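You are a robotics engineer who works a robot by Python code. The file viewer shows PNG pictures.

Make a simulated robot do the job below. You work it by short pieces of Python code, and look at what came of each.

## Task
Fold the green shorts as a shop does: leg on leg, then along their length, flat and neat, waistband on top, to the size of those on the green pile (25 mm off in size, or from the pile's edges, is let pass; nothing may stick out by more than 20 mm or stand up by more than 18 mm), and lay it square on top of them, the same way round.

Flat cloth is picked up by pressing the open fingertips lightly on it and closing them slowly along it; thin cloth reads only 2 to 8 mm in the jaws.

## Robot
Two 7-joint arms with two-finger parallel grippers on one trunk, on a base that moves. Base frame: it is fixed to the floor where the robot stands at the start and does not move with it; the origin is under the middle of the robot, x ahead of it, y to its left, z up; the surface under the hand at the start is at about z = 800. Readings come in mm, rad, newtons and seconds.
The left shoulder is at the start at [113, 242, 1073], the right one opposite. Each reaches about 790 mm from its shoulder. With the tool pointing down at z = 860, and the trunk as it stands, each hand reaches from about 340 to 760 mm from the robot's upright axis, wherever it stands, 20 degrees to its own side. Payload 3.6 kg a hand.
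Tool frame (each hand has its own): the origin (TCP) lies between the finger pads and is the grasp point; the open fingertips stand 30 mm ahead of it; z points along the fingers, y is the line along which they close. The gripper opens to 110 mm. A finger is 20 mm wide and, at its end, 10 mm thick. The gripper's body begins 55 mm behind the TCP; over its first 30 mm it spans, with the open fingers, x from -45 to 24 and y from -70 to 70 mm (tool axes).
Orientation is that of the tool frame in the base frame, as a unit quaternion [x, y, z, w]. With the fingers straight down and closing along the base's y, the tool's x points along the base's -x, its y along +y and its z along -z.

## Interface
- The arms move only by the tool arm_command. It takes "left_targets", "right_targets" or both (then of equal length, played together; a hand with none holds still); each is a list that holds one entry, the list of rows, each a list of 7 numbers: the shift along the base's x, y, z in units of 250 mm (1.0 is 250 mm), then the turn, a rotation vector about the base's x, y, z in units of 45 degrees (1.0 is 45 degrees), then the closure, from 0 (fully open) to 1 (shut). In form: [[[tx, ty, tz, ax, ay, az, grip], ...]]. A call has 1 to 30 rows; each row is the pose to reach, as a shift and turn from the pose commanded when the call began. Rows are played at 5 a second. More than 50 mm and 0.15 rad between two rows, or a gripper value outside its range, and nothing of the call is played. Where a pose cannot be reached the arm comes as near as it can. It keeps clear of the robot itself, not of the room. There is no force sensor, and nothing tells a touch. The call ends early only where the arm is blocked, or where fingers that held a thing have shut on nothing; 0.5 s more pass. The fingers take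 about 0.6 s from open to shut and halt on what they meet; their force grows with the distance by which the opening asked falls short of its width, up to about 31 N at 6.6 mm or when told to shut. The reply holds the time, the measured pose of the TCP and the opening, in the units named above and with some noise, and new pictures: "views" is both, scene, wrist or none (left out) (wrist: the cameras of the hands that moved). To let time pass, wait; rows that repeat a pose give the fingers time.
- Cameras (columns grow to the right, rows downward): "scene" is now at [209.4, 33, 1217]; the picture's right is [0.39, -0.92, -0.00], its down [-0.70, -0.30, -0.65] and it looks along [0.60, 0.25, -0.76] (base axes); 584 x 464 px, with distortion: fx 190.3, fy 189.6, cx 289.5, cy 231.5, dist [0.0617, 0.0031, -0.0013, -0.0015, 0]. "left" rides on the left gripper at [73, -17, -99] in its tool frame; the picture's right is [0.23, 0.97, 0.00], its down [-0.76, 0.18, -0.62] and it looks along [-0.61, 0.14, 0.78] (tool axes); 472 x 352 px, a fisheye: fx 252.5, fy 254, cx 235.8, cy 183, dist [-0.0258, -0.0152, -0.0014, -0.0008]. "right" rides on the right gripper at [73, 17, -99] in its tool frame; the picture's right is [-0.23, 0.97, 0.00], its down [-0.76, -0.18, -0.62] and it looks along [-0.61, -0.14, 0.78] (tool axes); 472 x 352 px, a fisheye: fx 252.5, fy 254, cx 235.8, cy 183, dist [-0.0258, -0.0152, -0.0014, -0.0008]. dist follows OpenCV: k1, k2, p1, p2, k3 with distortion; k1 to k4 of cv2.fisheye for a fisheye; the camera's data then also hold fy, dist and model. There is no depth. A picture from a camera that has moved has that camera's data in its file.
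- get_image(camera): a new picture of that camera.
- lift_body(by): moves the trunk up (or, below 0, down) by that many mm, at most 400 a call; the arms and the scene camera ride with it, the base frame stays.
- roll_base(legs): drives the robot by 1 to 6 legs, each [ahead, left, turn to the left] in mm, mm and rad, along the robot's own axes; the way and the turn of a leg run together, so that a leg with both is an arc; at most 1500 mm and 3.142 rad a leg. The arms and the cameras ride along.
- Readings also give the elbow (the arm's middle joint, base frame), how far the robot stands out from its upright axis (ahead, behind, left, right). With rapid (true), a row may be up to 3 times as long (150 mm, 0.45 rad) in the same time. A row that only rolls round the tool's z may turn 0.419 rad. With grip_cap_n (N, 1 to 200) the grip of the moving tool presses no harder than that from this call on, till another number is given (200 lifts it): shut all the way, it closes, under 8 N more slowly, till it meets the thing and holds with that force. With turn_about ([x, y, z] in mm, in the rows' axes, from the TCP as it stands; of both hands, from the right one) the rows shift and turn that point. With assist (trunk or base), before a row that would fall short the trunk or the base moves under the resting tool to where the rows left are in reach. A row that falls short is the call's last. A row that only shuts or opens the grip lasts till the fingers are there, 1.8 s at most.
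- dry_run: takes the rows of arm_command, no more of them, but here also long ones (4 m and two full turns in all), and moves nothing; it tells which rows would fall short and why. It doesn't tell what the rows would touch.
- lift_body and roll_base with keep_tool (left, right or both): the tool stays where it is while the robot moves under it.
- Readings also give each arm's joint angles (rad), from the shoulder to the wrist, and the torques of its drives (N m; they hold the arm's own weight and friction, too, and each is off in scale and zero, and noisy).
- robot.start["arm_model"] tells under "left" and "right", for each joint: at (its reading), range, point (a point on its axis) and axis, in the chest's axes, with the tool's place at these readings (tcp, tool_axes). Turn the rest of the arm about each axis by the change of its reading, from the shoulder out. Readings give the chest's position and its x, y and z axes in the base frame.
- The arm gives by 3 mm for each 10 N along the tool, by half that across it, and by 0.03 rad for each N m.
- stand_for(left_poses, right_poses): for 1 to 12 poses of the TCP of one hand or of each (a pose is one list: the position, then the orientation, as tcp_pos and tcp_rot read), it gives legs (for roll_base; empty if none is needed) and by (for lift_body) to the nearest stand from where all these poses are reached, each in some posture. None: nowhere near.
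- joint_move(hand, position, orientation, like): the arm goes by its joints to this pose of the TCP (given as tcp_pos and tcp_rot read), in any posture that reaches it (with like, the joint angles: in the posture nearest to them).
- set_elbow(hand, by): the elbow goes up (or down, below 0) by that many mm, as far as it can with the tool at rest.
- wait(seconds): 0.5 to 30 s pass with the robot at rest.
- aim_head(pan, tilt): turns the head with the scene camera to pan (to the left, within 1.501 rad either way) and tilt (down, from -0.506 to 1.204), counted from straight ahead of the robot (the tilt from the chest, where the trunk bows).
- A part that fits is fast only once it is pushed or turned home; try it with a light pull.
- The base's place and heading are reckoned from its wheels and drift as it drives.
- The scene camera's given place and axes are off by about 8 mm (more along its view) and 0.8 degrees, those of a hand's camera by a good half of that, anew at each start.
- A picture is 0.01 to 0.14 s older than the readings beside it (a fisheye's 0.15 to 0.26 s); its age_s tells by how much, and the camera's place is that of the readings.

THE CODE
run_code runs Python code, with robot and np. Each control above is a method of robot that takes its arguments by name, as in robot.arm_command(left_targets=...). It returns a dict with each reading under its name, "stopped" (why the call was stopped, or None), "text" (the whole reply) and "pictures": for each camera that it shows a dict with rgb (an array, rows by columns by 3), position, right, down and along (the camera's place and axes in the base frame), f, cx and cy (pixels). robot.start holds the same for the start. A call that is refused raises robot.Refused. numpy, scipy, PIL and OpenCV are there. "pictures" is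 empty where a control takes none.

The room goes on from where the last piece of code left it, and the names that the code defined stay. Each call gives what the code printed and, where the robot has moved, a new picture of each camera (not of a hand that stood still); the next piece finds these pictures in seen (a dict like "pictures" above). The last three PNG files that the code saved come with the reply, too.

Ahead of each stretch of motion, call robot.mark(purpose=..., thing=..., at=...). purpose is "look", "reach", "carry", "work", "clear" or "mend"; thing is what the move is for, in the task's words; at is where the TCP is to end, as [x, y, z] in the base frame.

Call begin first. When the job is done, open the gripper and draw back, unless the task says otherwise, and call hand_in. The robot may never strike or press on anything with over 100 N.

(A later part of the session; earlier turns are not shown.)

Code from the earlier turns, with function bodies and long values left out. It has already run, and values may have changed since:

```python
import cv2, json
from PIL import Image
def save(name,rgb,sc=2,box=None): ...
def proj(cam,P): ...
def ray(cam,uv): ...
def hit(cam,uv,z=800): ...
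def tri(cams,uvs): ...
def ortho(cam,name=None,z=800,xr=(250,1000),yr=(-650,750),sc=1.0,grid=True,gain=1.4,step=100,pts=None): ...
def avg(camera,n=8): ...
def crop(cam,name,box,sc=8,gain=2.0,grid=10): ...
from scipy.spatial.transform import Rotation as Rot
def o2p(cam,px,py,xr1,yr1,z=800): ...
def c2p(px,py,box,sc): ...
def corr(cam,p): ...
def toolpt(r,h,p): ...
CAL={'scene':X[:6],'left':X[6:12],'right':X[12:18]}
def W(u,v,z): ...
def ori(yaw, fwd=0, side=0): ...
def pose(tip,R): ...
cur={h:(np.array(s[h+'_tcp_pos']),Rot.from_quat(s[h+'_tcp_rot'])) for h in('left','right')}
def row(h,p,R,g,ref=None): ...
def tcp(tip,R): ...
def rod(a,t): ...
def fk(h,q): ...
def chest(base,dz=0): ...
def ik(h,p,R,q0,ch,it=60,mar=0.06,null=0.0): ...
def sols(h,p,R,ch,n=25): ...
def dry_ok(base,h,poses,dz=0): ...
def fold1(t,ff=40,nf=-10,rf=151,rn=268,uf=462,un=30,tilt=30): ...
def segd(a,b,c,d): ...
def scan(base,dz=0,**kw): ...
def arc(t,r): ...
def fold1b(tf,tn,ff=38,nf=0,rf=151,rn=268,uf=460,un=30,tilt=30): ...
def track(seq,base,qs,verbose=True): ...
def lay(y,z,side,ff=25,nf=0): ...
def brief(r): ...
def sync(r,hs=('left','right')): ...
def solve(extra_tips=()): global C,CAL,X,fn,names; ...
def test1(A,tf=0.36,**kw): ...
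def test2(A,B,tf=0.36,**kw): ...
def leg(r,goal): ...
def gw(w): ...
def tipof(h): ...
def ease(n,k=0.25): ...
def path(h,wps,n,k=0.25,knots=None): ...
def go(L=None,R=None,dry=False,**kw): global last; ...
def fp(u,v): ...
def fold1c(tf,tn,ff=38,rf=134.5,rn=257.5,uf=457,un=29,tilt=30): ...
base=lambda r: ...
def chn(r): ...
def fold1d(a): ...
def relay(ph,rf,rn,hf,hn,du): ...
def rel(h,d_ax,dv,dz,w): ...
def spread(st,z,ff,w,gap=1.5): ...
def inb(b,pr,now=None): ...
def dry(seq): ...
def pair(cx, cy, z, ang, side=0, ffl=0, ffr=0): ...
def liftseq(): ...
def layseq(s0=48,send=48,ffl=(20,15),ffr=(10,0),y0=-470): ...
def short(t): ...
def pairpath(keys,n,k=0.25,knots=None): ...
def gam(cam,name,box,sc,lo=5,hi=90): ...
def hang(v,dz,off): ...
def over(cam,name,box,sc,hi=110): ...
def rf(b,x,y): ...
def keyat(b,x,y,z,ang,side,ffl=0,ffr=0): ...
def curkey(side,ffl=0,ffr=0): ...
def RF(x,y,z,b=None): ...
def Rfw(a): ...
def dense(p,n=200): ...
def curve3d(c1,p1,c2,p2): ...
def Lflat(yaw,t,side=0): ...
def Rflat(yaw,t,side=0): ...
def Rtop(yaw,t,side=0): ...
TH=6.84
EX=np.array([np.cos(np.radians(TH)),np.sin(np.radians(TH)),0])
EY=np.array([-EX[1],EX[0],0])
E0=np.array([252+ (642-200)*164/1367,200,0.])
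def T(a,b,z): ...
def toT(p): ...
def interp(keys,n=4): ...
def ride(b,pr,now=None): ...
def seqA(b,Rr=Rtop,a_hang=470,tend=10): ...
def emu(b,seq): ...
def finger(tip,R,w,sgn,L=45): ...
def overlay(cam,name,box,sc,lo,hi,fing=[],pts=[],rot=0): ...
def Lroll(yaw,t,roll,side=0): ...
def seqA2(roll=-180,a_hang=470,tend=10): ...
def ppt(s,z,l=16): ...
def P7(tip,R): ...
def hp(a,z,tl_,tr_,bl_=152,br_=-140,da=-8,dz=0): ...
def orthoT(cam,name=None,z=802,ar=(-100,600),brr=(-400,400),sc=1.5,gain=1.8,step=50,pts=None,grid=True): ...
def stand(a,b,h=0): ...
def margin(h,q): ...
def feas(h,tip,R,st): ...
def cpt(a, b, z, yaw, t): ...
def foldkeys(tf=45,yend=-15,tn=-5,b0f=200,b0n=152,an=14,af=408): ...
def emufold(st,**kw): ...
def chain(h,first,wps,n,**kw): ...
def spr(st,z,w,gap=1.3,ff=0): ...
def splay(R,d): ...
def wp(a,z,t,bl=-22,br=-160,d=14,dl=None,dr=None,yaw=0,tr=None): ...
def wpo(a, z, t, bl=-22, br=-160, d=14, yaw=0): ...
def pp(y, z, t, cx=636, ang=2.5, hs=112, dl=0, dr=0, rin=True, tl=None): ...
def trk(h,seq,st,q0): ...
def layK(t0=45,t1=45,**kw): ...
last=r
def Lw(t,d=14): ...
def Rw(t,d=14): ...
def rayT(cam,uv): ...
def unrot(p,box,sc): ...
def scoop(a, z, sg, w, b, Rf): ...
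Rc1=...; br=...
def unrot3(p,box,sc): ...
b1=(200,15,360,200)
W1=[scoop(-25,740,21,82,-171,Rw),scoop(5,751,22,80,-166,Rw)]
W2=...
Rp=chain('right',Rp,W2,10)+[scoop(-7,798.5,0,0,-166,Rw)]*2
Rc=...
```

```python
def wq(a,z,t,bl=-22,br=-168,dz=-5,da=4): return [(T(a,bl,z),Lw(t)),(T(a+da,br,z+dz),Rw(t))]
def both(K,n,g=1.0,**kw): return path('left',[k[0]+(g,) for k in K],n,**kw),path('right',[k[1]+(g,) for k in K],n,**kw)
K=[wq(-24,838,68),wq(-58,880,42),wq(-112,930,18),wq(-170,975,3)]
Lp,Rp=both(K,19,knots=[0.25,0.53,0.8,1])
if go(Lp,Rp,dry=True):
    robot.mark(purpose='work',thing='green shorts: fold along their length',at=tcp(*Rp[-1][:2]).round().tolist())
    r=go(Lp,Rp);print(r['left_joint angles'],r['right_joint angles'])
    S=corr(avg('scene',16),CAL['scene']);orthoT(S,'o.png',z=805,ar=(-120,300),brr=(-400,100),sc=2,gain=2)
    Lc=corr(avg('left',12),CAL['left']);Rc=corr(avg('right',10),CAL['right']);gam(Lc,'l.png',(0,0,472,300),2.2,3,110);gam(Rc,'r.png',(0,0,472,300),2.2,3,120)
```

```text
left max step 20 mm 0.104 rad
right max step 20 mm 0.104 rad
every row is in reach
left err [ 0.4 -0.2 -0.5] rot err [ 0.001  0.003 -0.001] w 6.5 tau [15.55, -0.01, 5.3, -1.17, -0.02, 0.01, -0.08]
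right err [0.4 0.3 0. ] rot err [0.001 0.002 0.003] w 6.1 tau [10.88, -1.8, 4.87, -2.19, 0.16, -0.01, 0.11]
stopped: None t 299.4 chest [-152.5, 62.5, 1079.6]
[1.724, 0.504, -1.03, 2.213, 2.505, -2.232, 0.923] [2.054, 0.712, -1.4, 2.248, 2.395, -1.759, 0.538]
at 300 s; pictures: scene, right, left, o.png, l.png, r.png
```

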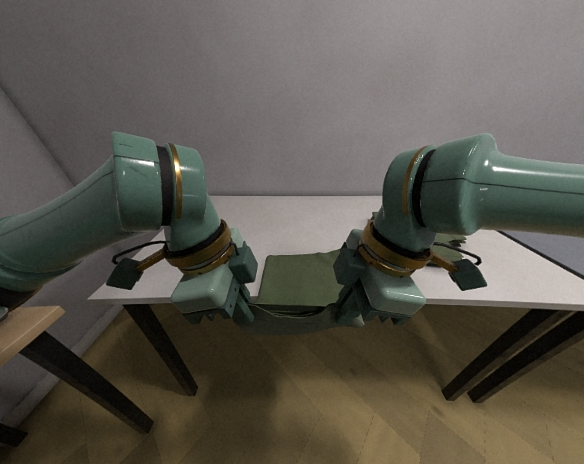

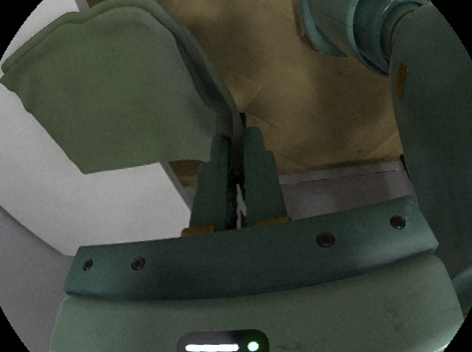

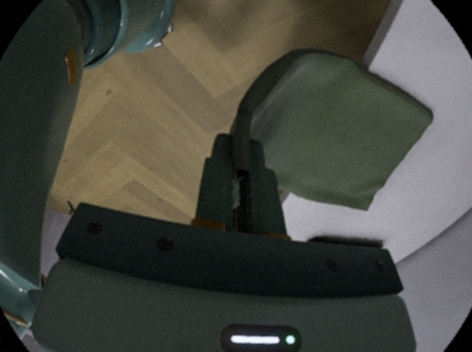

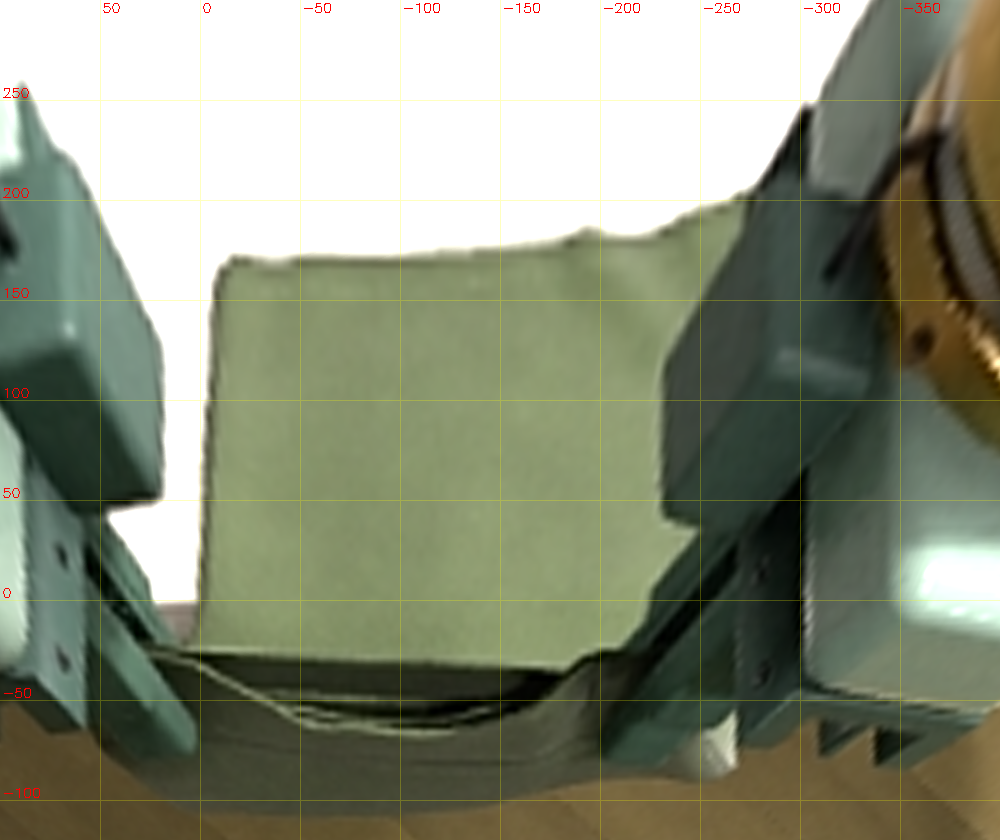

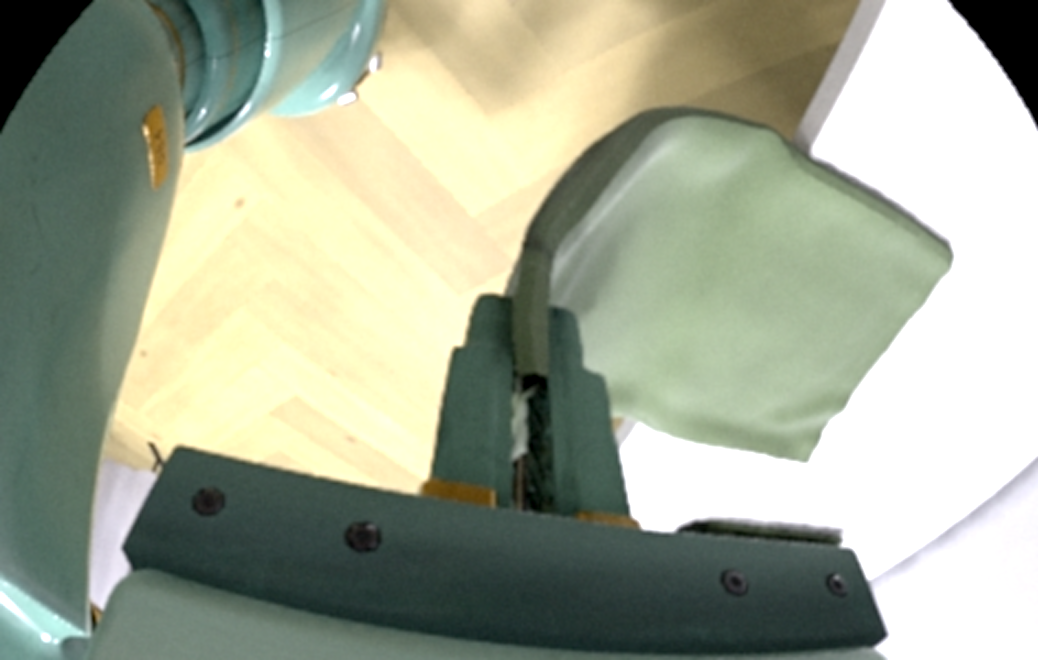

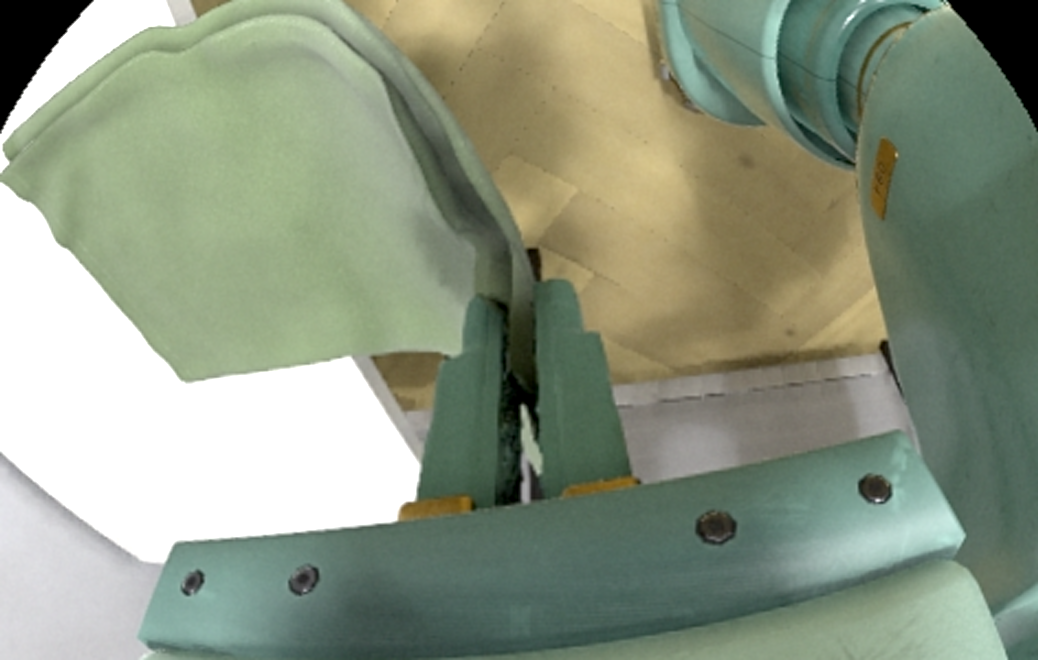

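```python
K=[[(T(-174,14,975),splay(Lflat(TH-6,3),14)),(T(-186,-132,970),splay(Rflat(TH-6,3),14))]]
Lp,Rp=both(K,7)
if go(Lp,Rp,dry=True):
    robot.mark(purpose='work',thing='green shorts: fold along their length',at=tcp(*Rp[-1][:2]).round().tolist())
    r=go(Lp,Rp)
    S=corr(avg('scene',16),CAL['scene']);orthoT(S,'o.png',z=805,ar=(-120,300),brr=(-400,100),sc=2,gain=2)
    Lc=corr(avg('left',12),CAL['left']);Rc=corr(avg('right',10),CAL['right']);orthoT(Lc,'l.png',z=806,ar=(-120,300),brr=(-400,100),sc=2,gain=3);orthoT(Rc,'r.png',z=802,ar=(-120,300),brr=(-400,100),sc=2,gain=2.2)
```

```text
left max step 6 mm 0.018 rad
right max step 7 mm 0.018 rad
every row is in reach
left err [-0.6  0.2 -0.8] rot err [-0.006 -0.    -0.001] w 6.5 tau [16.13, 2.17, 4.92, -1.2, 0.09, -0.24, 0.04]
right err [0.1 0.7 0.6] rot err [0.005 0.002 0.003] w 6.1 tau [10.9, -1.05, 4.87, -2.29, 0.27, -0.34, 0.04]
stopped: None t 301.4 chest [-152.7, 62.7, 1079.4]
at 313 s; pictures: scene, right, left, o.png, l.png, r.png
```

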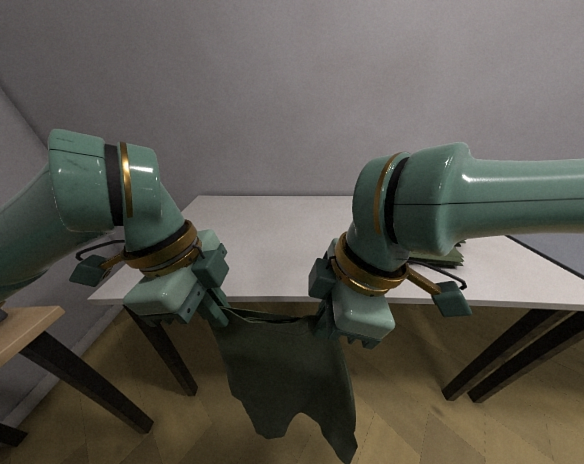

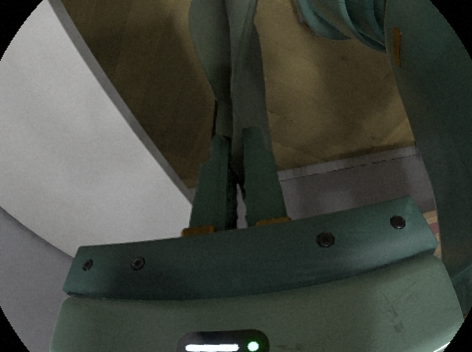

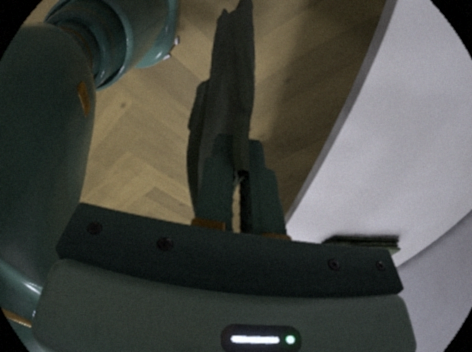

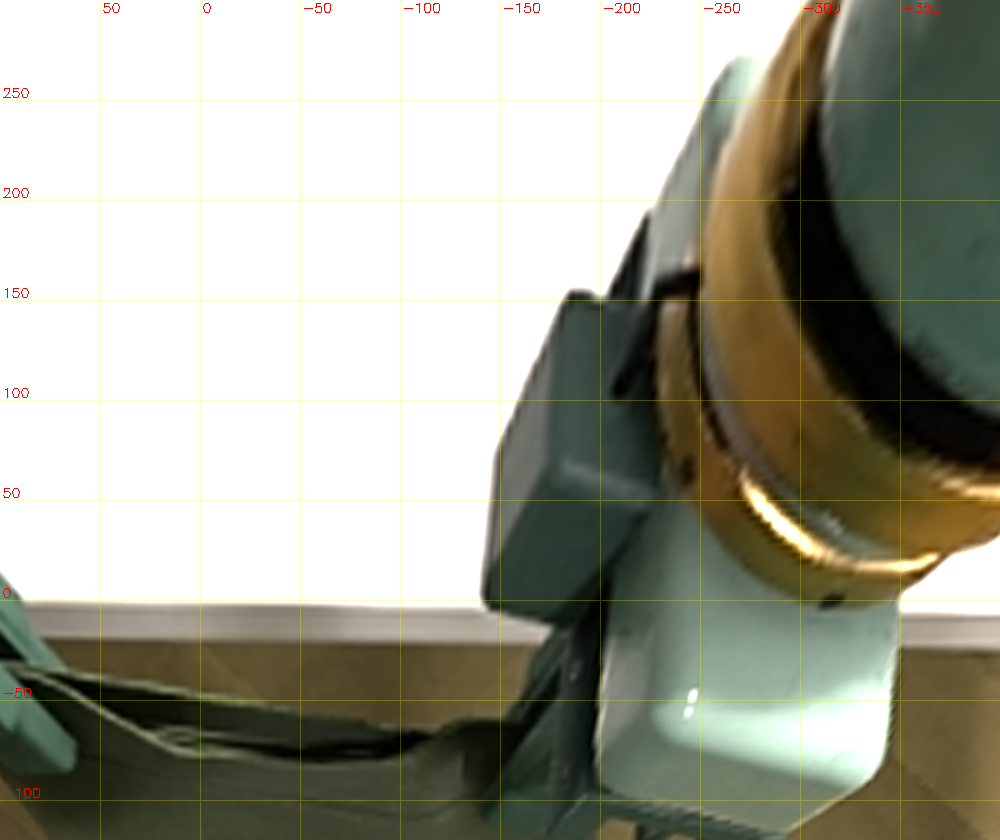

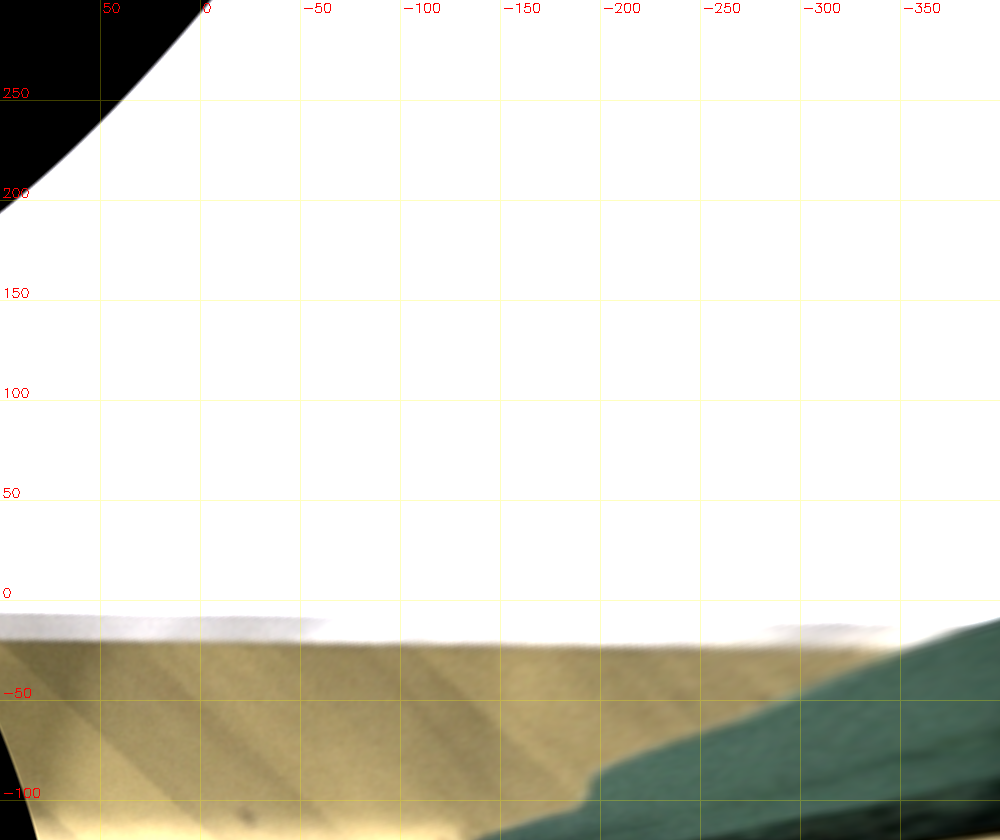

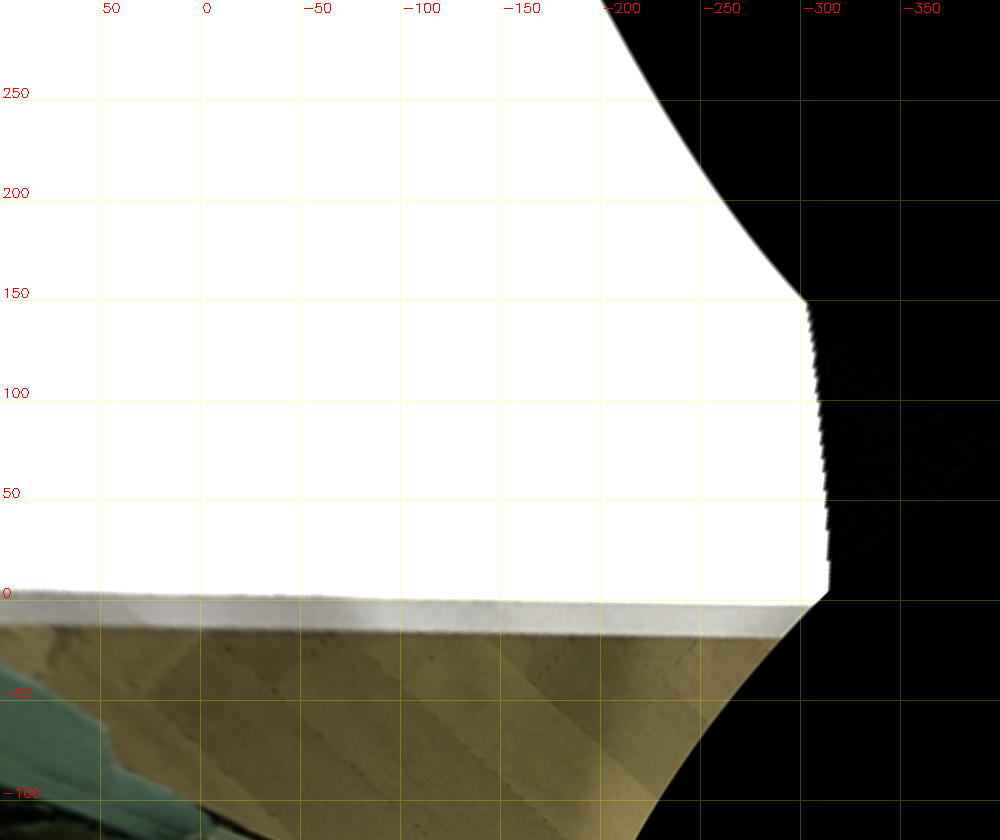

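```python
S=corr(avg('scene',16),CAL['scene']);gam(S,'s.png',(190,290,390,464),6,3,60)
Lc=corr(avg('left',20),CAL['left']);Rc=corr(avg('right',12),CAL['right']);gam(Lc,'l.png',(150,0,320,240),4.5,2,60);gam(Rc,'r.png',(150,0,320,240),4.5,3,90)
print(toT(S['position']),toT(Lc['position']),toT(Rc['position']))
```

```text
[-345.754  -85.541 1252.255] [-187.757  121.585 1080.933] [-215.907 -232.171 1077.045]
at 313 s; pictures: s.png, l.png, r.png
```

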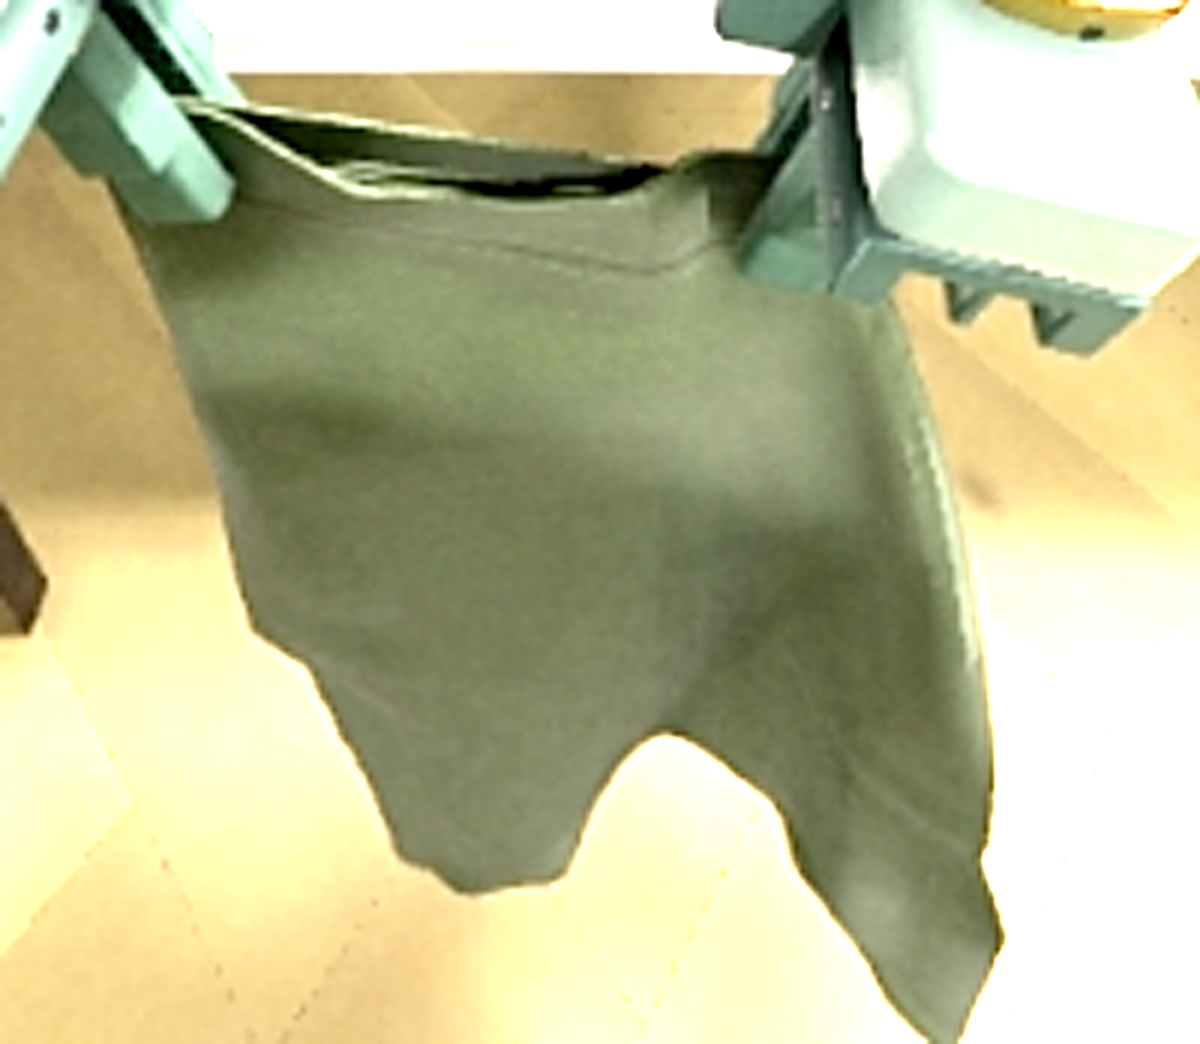

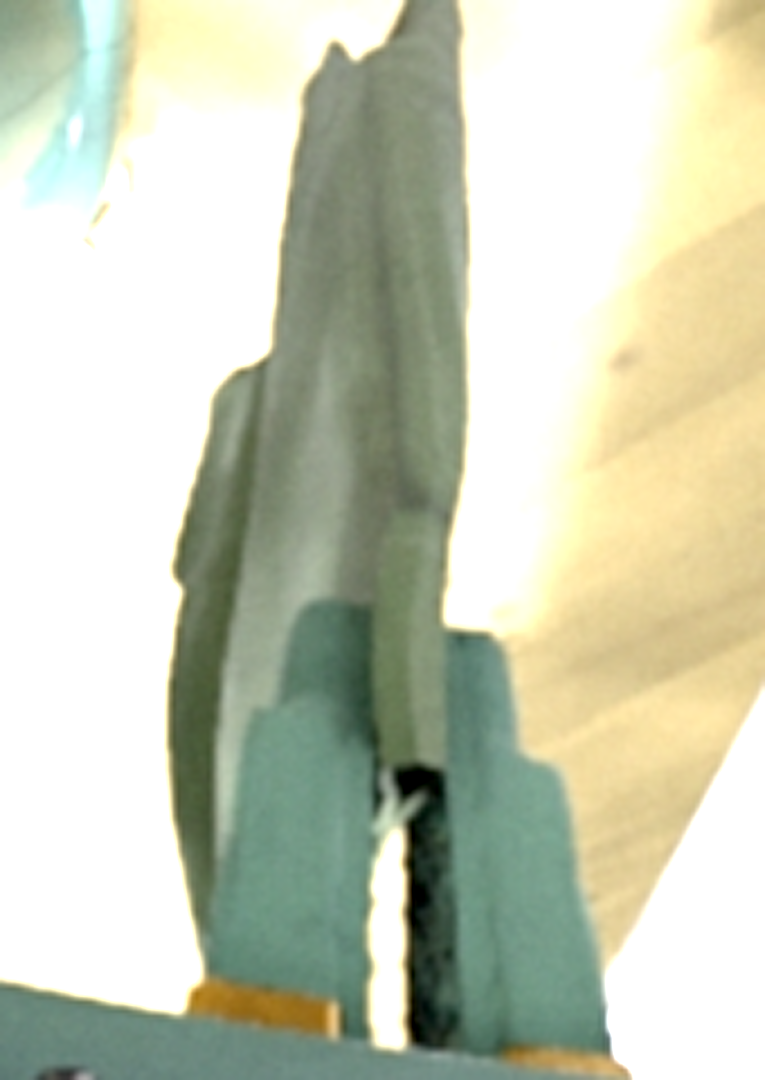

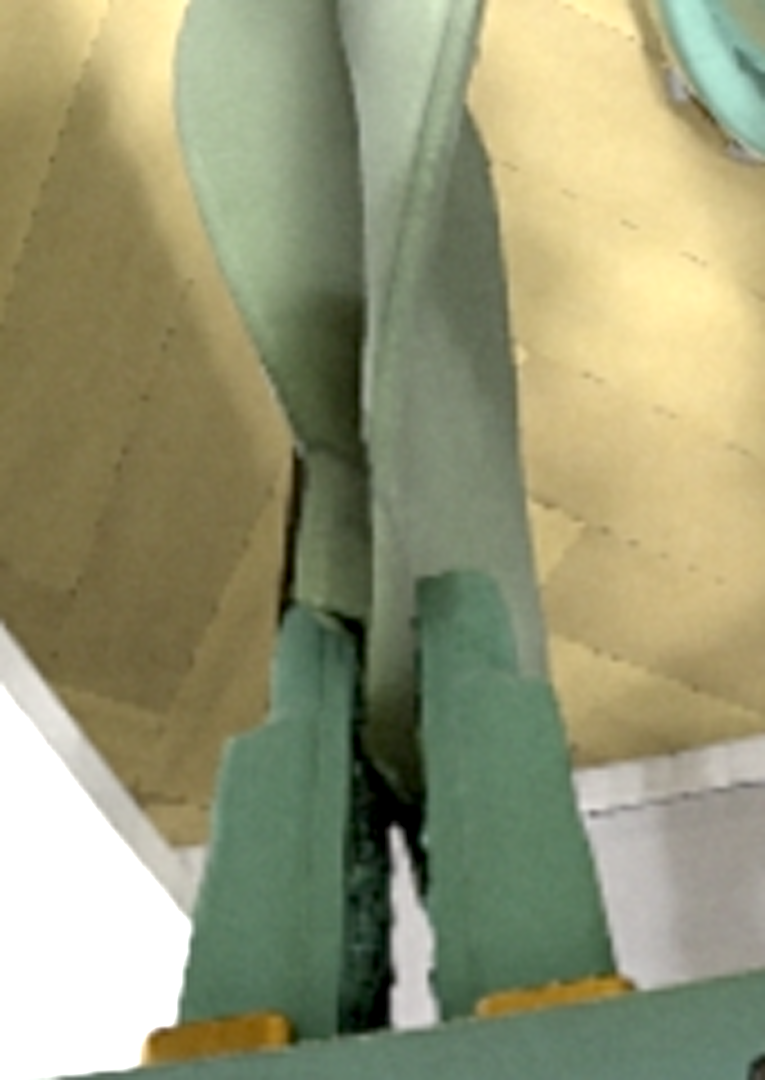

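```python
def bp(a,b,z,t,roll=0,yaw=0,half=73):
    # band held at mid point (a,b,z); t: forward tilt of the tools; roll>0: left hand up; yaw: turn about the vertical
    Rb=Rot.from_euler('z',TH+yaw,degrees=True)*Rot.from_euler('x',roll,degrees=True)*Rot.from_euler('z',-TH,degrees=True)
    c=T(a,b,z);f=Lflat(TH,t).apply([0,0,2.0])
    return [(c+Rb.apply(half*EY-f)+np.array([0,0,2.5]),Rb*Lw(t)),(c+Rb.apply(-half*EY+f)-np.array([0,0,2.5]),Rb*Rw(t))]
now_=[(tipof(h),cur[h][1]) for h in('left','right')]
K=[bp(-150,-70,1080,15,5),bp(-105,-80,1190,35,10),bp(-60,-85,1265,48,11),bp(130,-90,1270,70,11)]
print(short(dry(interp([now_]+K,3))))
st=stand(-400,-85,0);s0=[ride(st,k) for k in K[-1]]
for te in(-10,-20,-30):
    K2=[s0,bp(290,-110,1230,66,11),bp(200,-100,1170,50,11),bp(90,-95,1110,28,9),bp(-40,-90,1050,6,3),bp(40,-90,1020,0,0),bp(130,-90,940,te/2,0),bp(186,-90,828,te,0)]
    print(te,short(emu(st,interp(K2,3))))
```

```text
[]
-10 []
-20 []
-30 []
at 313 s; pictures: scene
```

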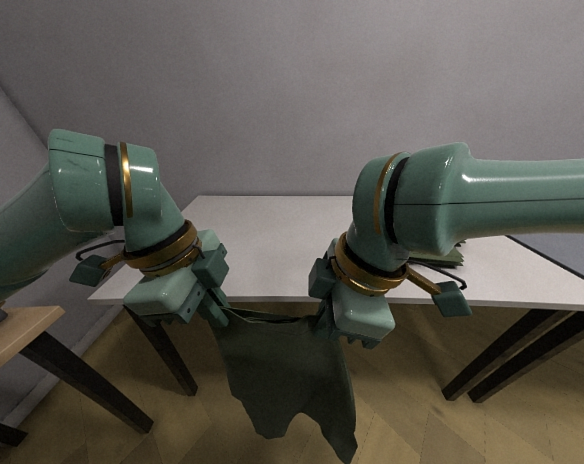

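```python
K=[bp(-150,-70,1080,15,5),bp(-108,-80,1190,35,10),bp(-55,-85,1268,48,11),bp(130,-90,1272,66,11)]
Lp,Rp=both(K,20,knots=[0.22,0.46,0.67,1])
if go(Lp,Rp,dry=True):
    robot.mark(purpose='mend',thing='green shorts: lift them back over the table',at=tcp(*Rp[-1][:2]).round().tolist())
    r=go(Lp,Rp)
    S=corr(avg('scene',12),CAL['scene']);gam(S,'s.png',(190,60,410,300),4.5,4,90)
    Lc=corr(avg('left',12),CAL['left']);Rc=corr(avg('right',10),CAL['right'])
```

```text
left max step 34 mm 0.091 rad
right max step 34 mm 0.091 rad
every row is in reach
left err [ 0.3  0.7 -1. ] rot err [ 0.005  0.002 -0.004] w 6.5 tau [21.08, 0.99, 4.33, 1.72, -0.77, 0.25, -0.05]
right err [-0.1  0.6  0.1] rot err [-0.004  0.004  0.005] w 6.3 tau [15.4, -1.85, 5.62, -0.82, -0.67, 0.21, 0.07]
stopped: None t 317.6 chest [-152.0, 62.8, 1078.2]
at 321 s; pictures: scene, right, left, s.png
```

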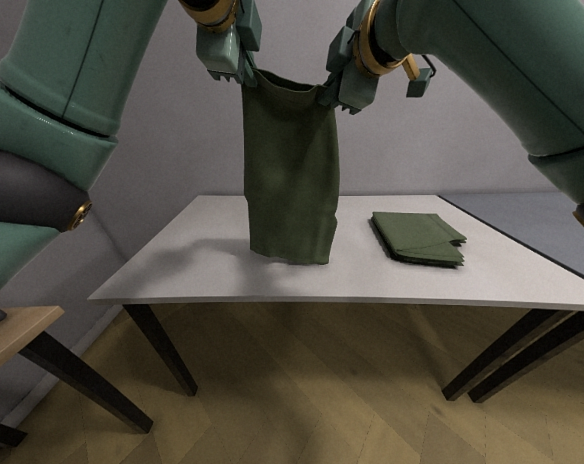

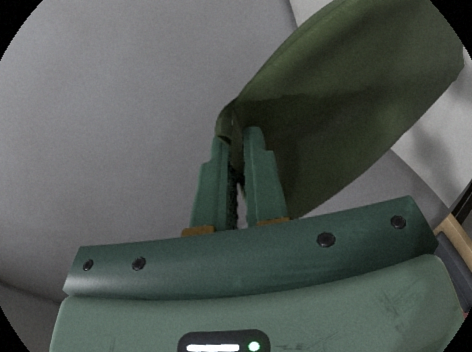

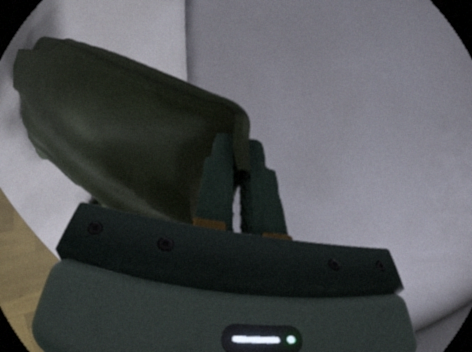

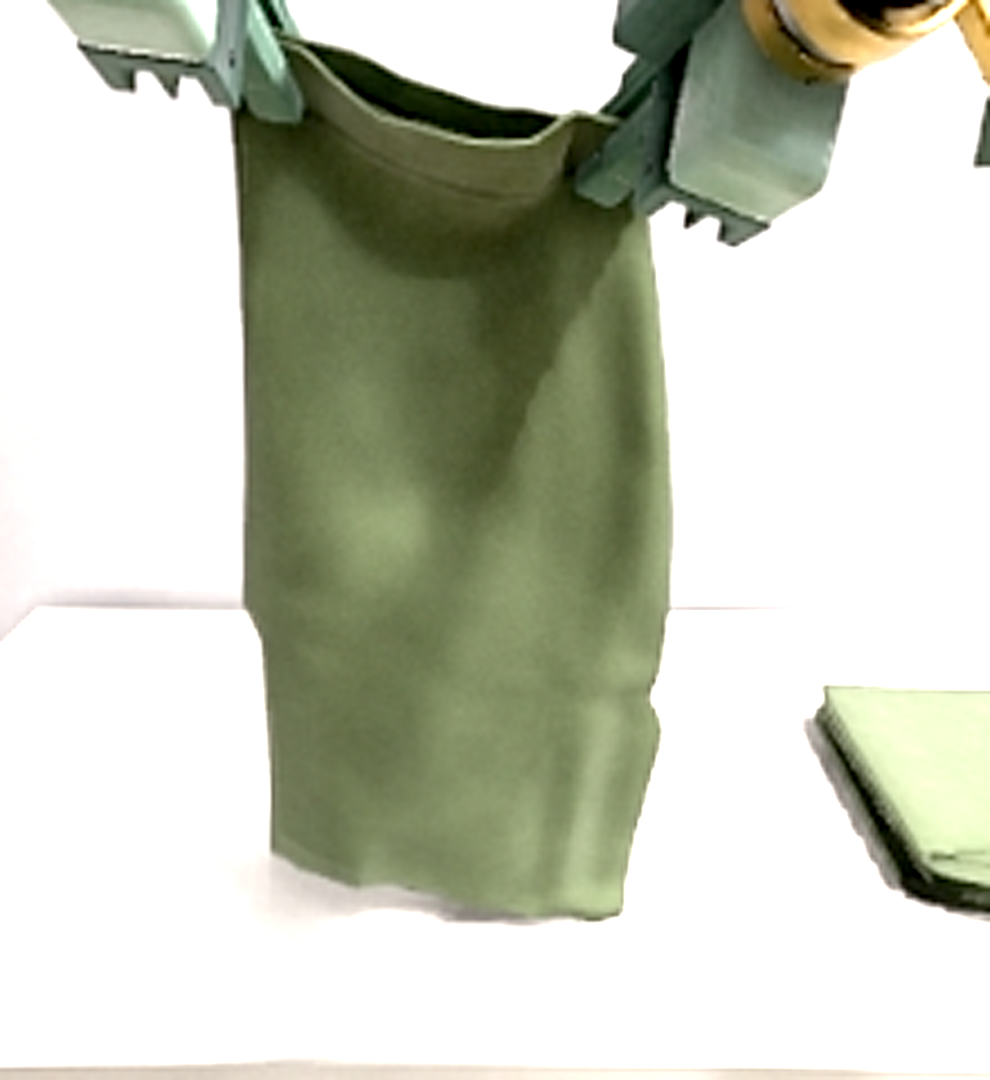

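```python
def orthoV(cam,name,a,brr=(-330,130),zr=(760,1330),sc=1.8,gain=2.6,step=50):
    Zs=zr[1]-np.arange(int((zr[1]-zr[0])*sc))/sc;Bs=brr[1]-np.arange(int((brr[1]-brr[0])*sc))/sc
    Z,B=np.meshgrid(Zs,Bs,indexing='ij');P=E0+a*EX+B[...,None]*EY+Z[...,None]*np.array([0,0,1.])
    uv=proj(cam,P).astype(np.float32);im=np.ascontiguousarray(np.clip(cv2.remap(cam['f32'],uv[...,0],uv[...,1],cv2.INTER_CUBIC)*gain,0,255).astype(np.uint8));o=im.copy()
    for x in range(int(np.ceil(zr[0]/step)*step),zr[1],step):
        r_=int((zr[1]-x)*sc);cv2.line(o,(0,r_),(im.shape[1],r_),(255,255,0),1);[cv2.putText(i_,str(x),(2,r_-3),0,0.45,(255,0,0),1) for i_ in(im,o)]
    for y in range(int(np.ceil(brr[0]/step)*step),brr[1],step):
        c=int((brr[1]-y)*sc);cv2.line(o,(c,0),(c,im.shape[0]),(255,255,0),1);[cv2.putText(i_,str(y),(c+2,12),0,0.45,(255,0,0),1) for i_ in(im,o)]
    Image.fromarray(cv2.addWeighted(im,0.75,o,0.25,0)).save(name)
orthoV(S,'v.png',150);gam(Lc,'l.png',(0,20,260,240),4,2,70);gam(Rc,'r.png',(210,0,472,230),4,3,90)
```

```text
at 321 s; pictures: v.png, l.png, r.png
```

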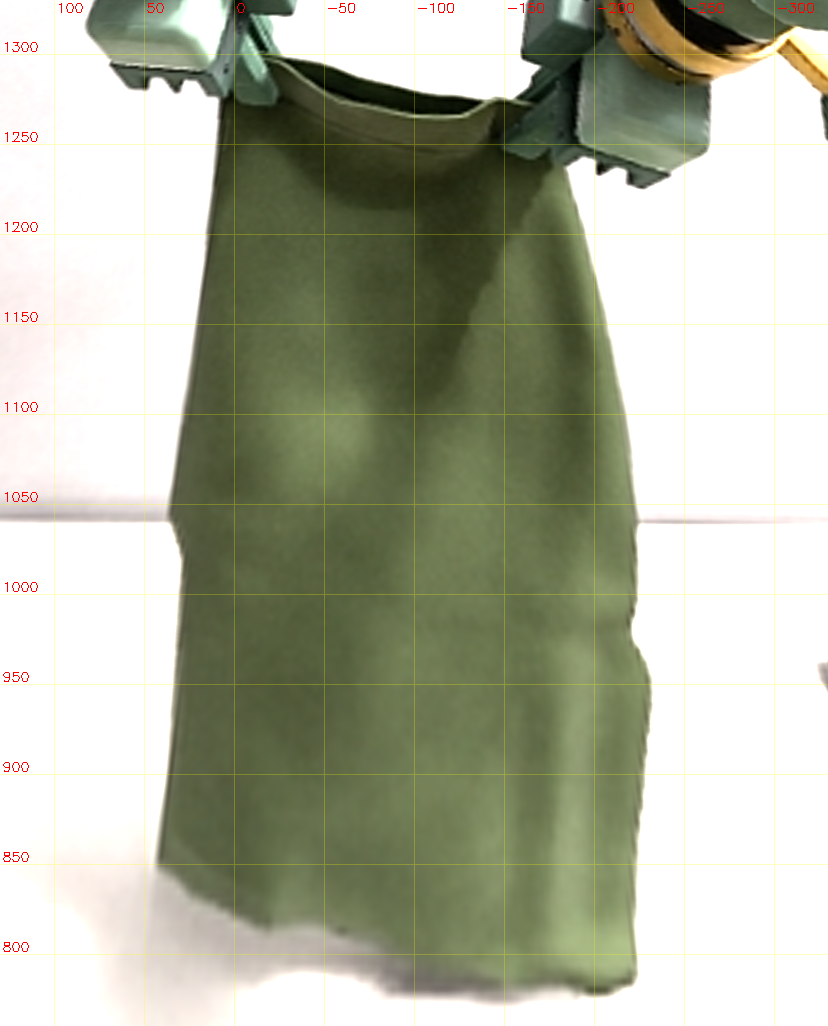

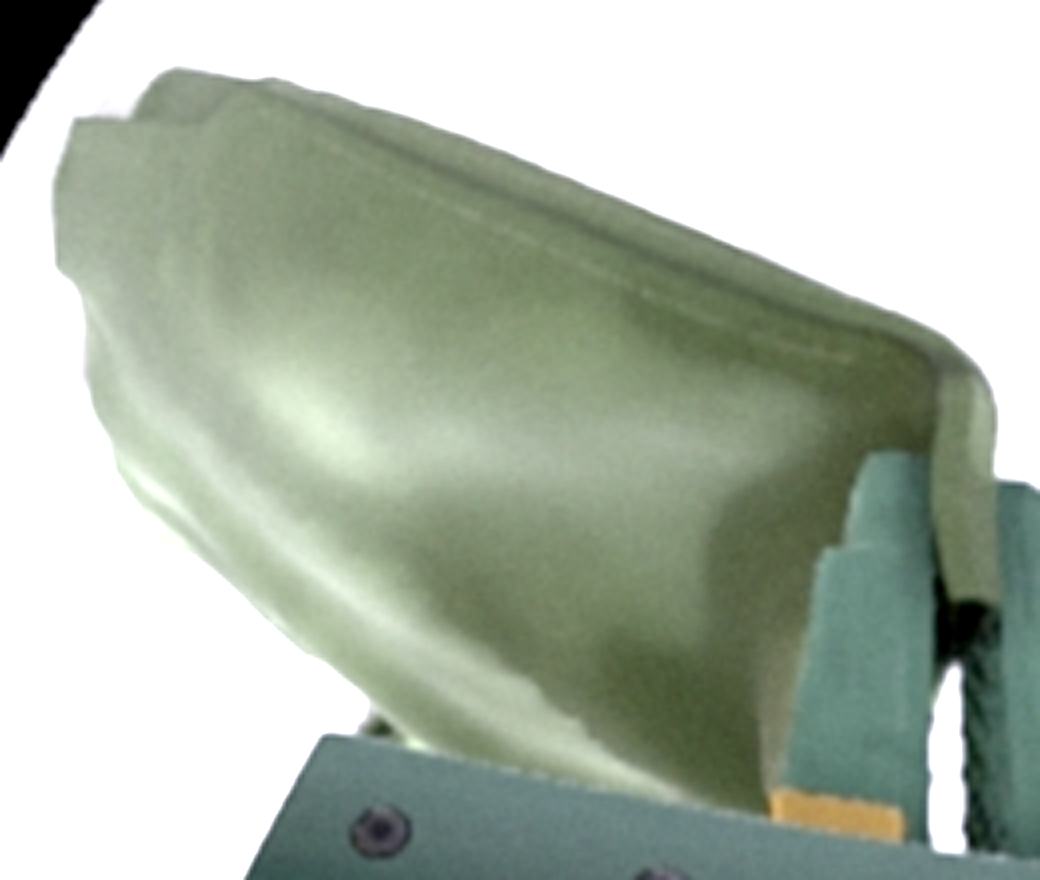

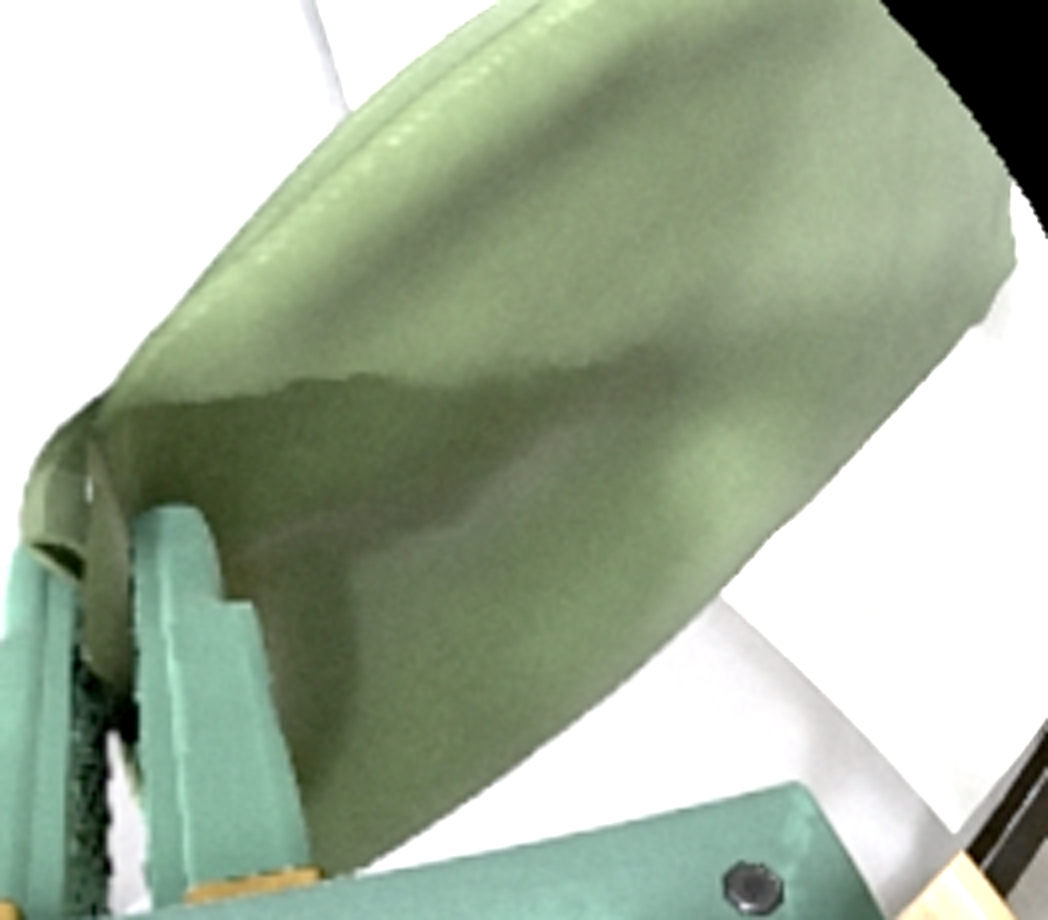

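```python
D4=stand(-400,-100,0)
k1=bp(135,-150,1305,68,11,-8)
now_=[(tipof(h),cur[h][1]) for h in('left','right')]
KL=[bp(262,-166,1268,62,11,-8),bp(200,-158,1228,52,11,-8),bp(120,-147,1198,40,11,-8),bp(55,-138,1185,30,11,-8)]
KM=[bp(25,-133,1178,26,10,-7),bp(-15,-112,1112,14,5,-3.5),bp(-45,-95,1052,4,0,0),bp(40,-95,1022,0,0),bp(130,-95,940,-15,0),bp(184,-95,828,-30,0)]
print(short(emu(D4,interp([[ride(D4,k) for k in k1]]+KL+KM,3))))
Lp,Rp=both([k1],7)
if go(Lp,Rp,dry=True):
    robot.mark(purpose='mend',thing='green shorts: lay the legs back on the table',at=tcp(*KL[-1][1]).round().tolist())
    r=go(Lp,Rp)
    r=robot.roll_base(legs=leg(last,D4));last=r;sync(r);NOW=base(r);brief(r);print(toT(np.r_[NOW[:2],0]),NOW[2]-TH,toT(tipof('left')),toT(tipof('right')))
    S=corr(avg('scene',12),CAL['scene']);orthoV(S,'v.png',315,brr=(-400,80),zr=(760,1360));orthoT(S,'o.png',z=800,ar=(-60,60),brr=(-600,300),sc=1.3,step=20,gain=1.5)
```

```text
[]
left max step 11 mm 0.026 rad
right max step 11 mm 0.026 rad
every row is in reach
left err [-0.5  0.7 -0.2] rot err [-0.005 -0.002  0.   ] w 6.5 tau [20.82, 2.38, 3.7, 2.87, -0.61, 0.55, -0.07]
right err [ 0.   0.3 -0.5] rot err [-0.003  0.002  0.007] w 6.3 tau [15.05, -2.11, 5.18, -1.26, -0.71, 0.22, 0.02]
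stopped: None t 324.0 chest [-152.0, 62.7, 1078.2]
stopped: None t 328.1 base [-83.7, 52.2, 0.123] chest [11.4, 61.2, 1078.2]
left [592.6, 143.2, 1333.6] [0.676, 0.494, 0.366, 0.407] w 6.5 q [2.162, -0.003, -0.74, 1.009, 1.262, -1.738, -0.675] tau [21.18, 2.21, 3.73, 2.63, -0.65, 0.61, -0.11]
right [593.1, -14.1, 1296.9] [0.58, -0.566, 0.271, -0.519] w 6.3 q [2.143, 0.524, -1.047, 1.538, 1.41, -1.625, -0.047] tau [14.86, -1.85, 5.59, -1.17, -0.68, 0.24, -0.01]
[-403.563 -100.452    0.   ] 0.2073808801091257 [ 304.788  -99.464 1321.565] [ 288.455 -241.31  1287.477]
at 331 s; pictures: scene, right, left, v.png, o.png
```

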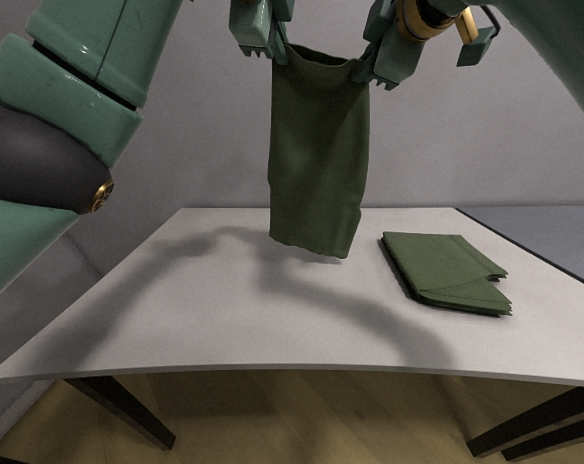

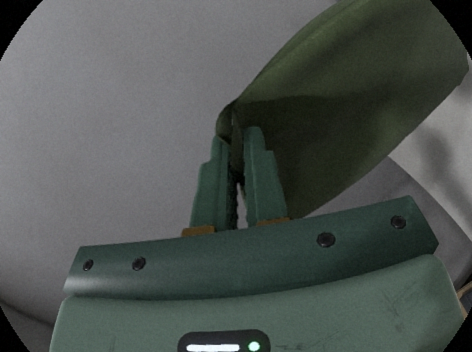

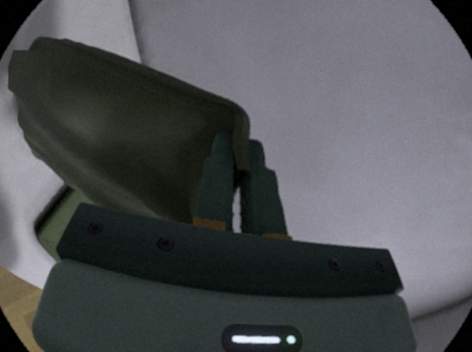

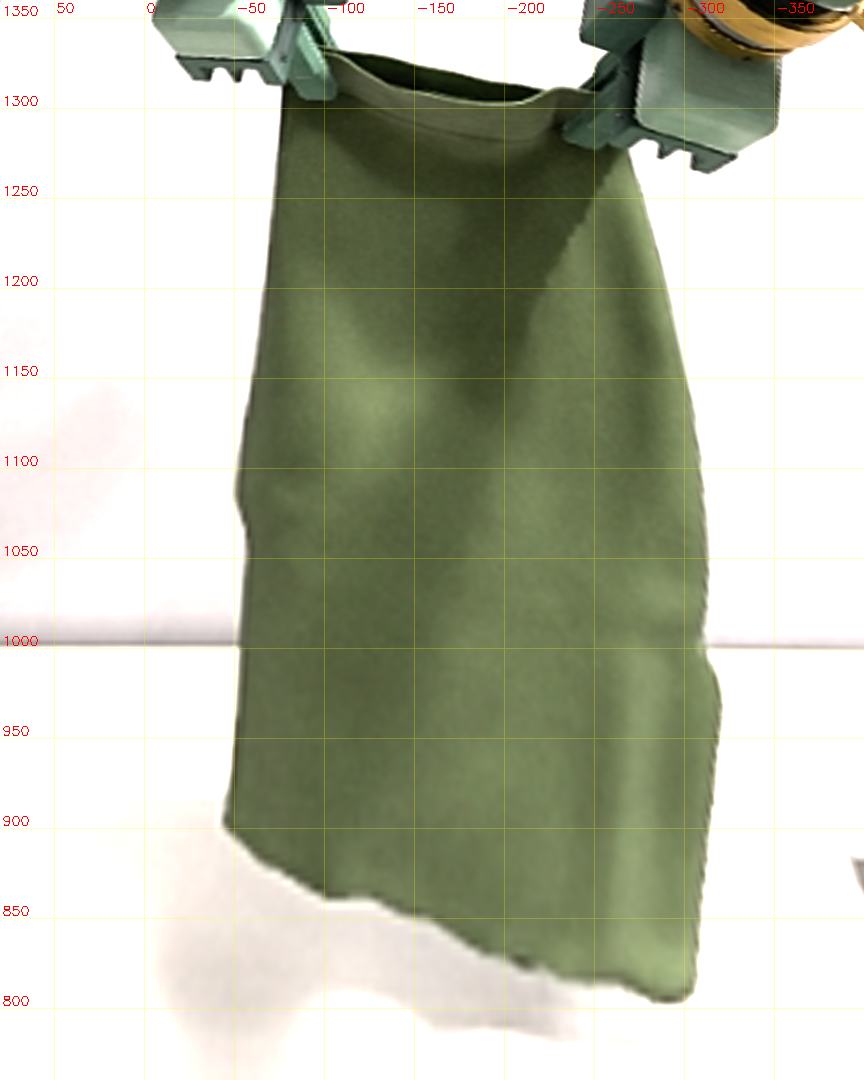

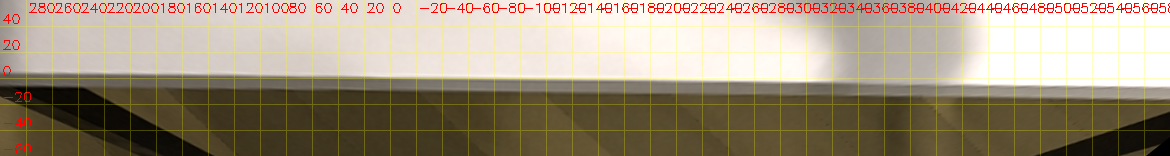

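```python
cs=avg('scene',4);cl=avg('left',4);cr=avg('right',4)
Image.fromarray(cv2.resize(np.clip(cs['f32']*1.4,0,255).astype(np.uint8),None,fx=2,fy=2,interpolation=cv2.INTER_CUBIC)).save('s.png')
Image.fromarray(np.hstack([cv2.resize(np.clip(c['f32']*1.4,0,255).astype(np.uint8),None,fx=1.6,fy=1.6,interpolation=cv2.INTER_CUBIC) for c in(cl,cr)])).save('h.png')
print(toT(tipof('left')),toT(tipof('right')))
print(CAL)
```

```text
[ 304.788  -99.464 1321.565] [ 288.455 -241.31  1287.477]
{'scene': array([  4.14 ,  -1.629, -12.745,  -0.011,   0.009,   0.006]), 'left': array([-0.4  , -1.086, -2.335,  0.003,  0.002, -0.004]), 'right': array([-1.979,  1.191, -1.187, -0.   ,  0.002, -0.007])}
at 331 s; pictures: s.png, h.png
```

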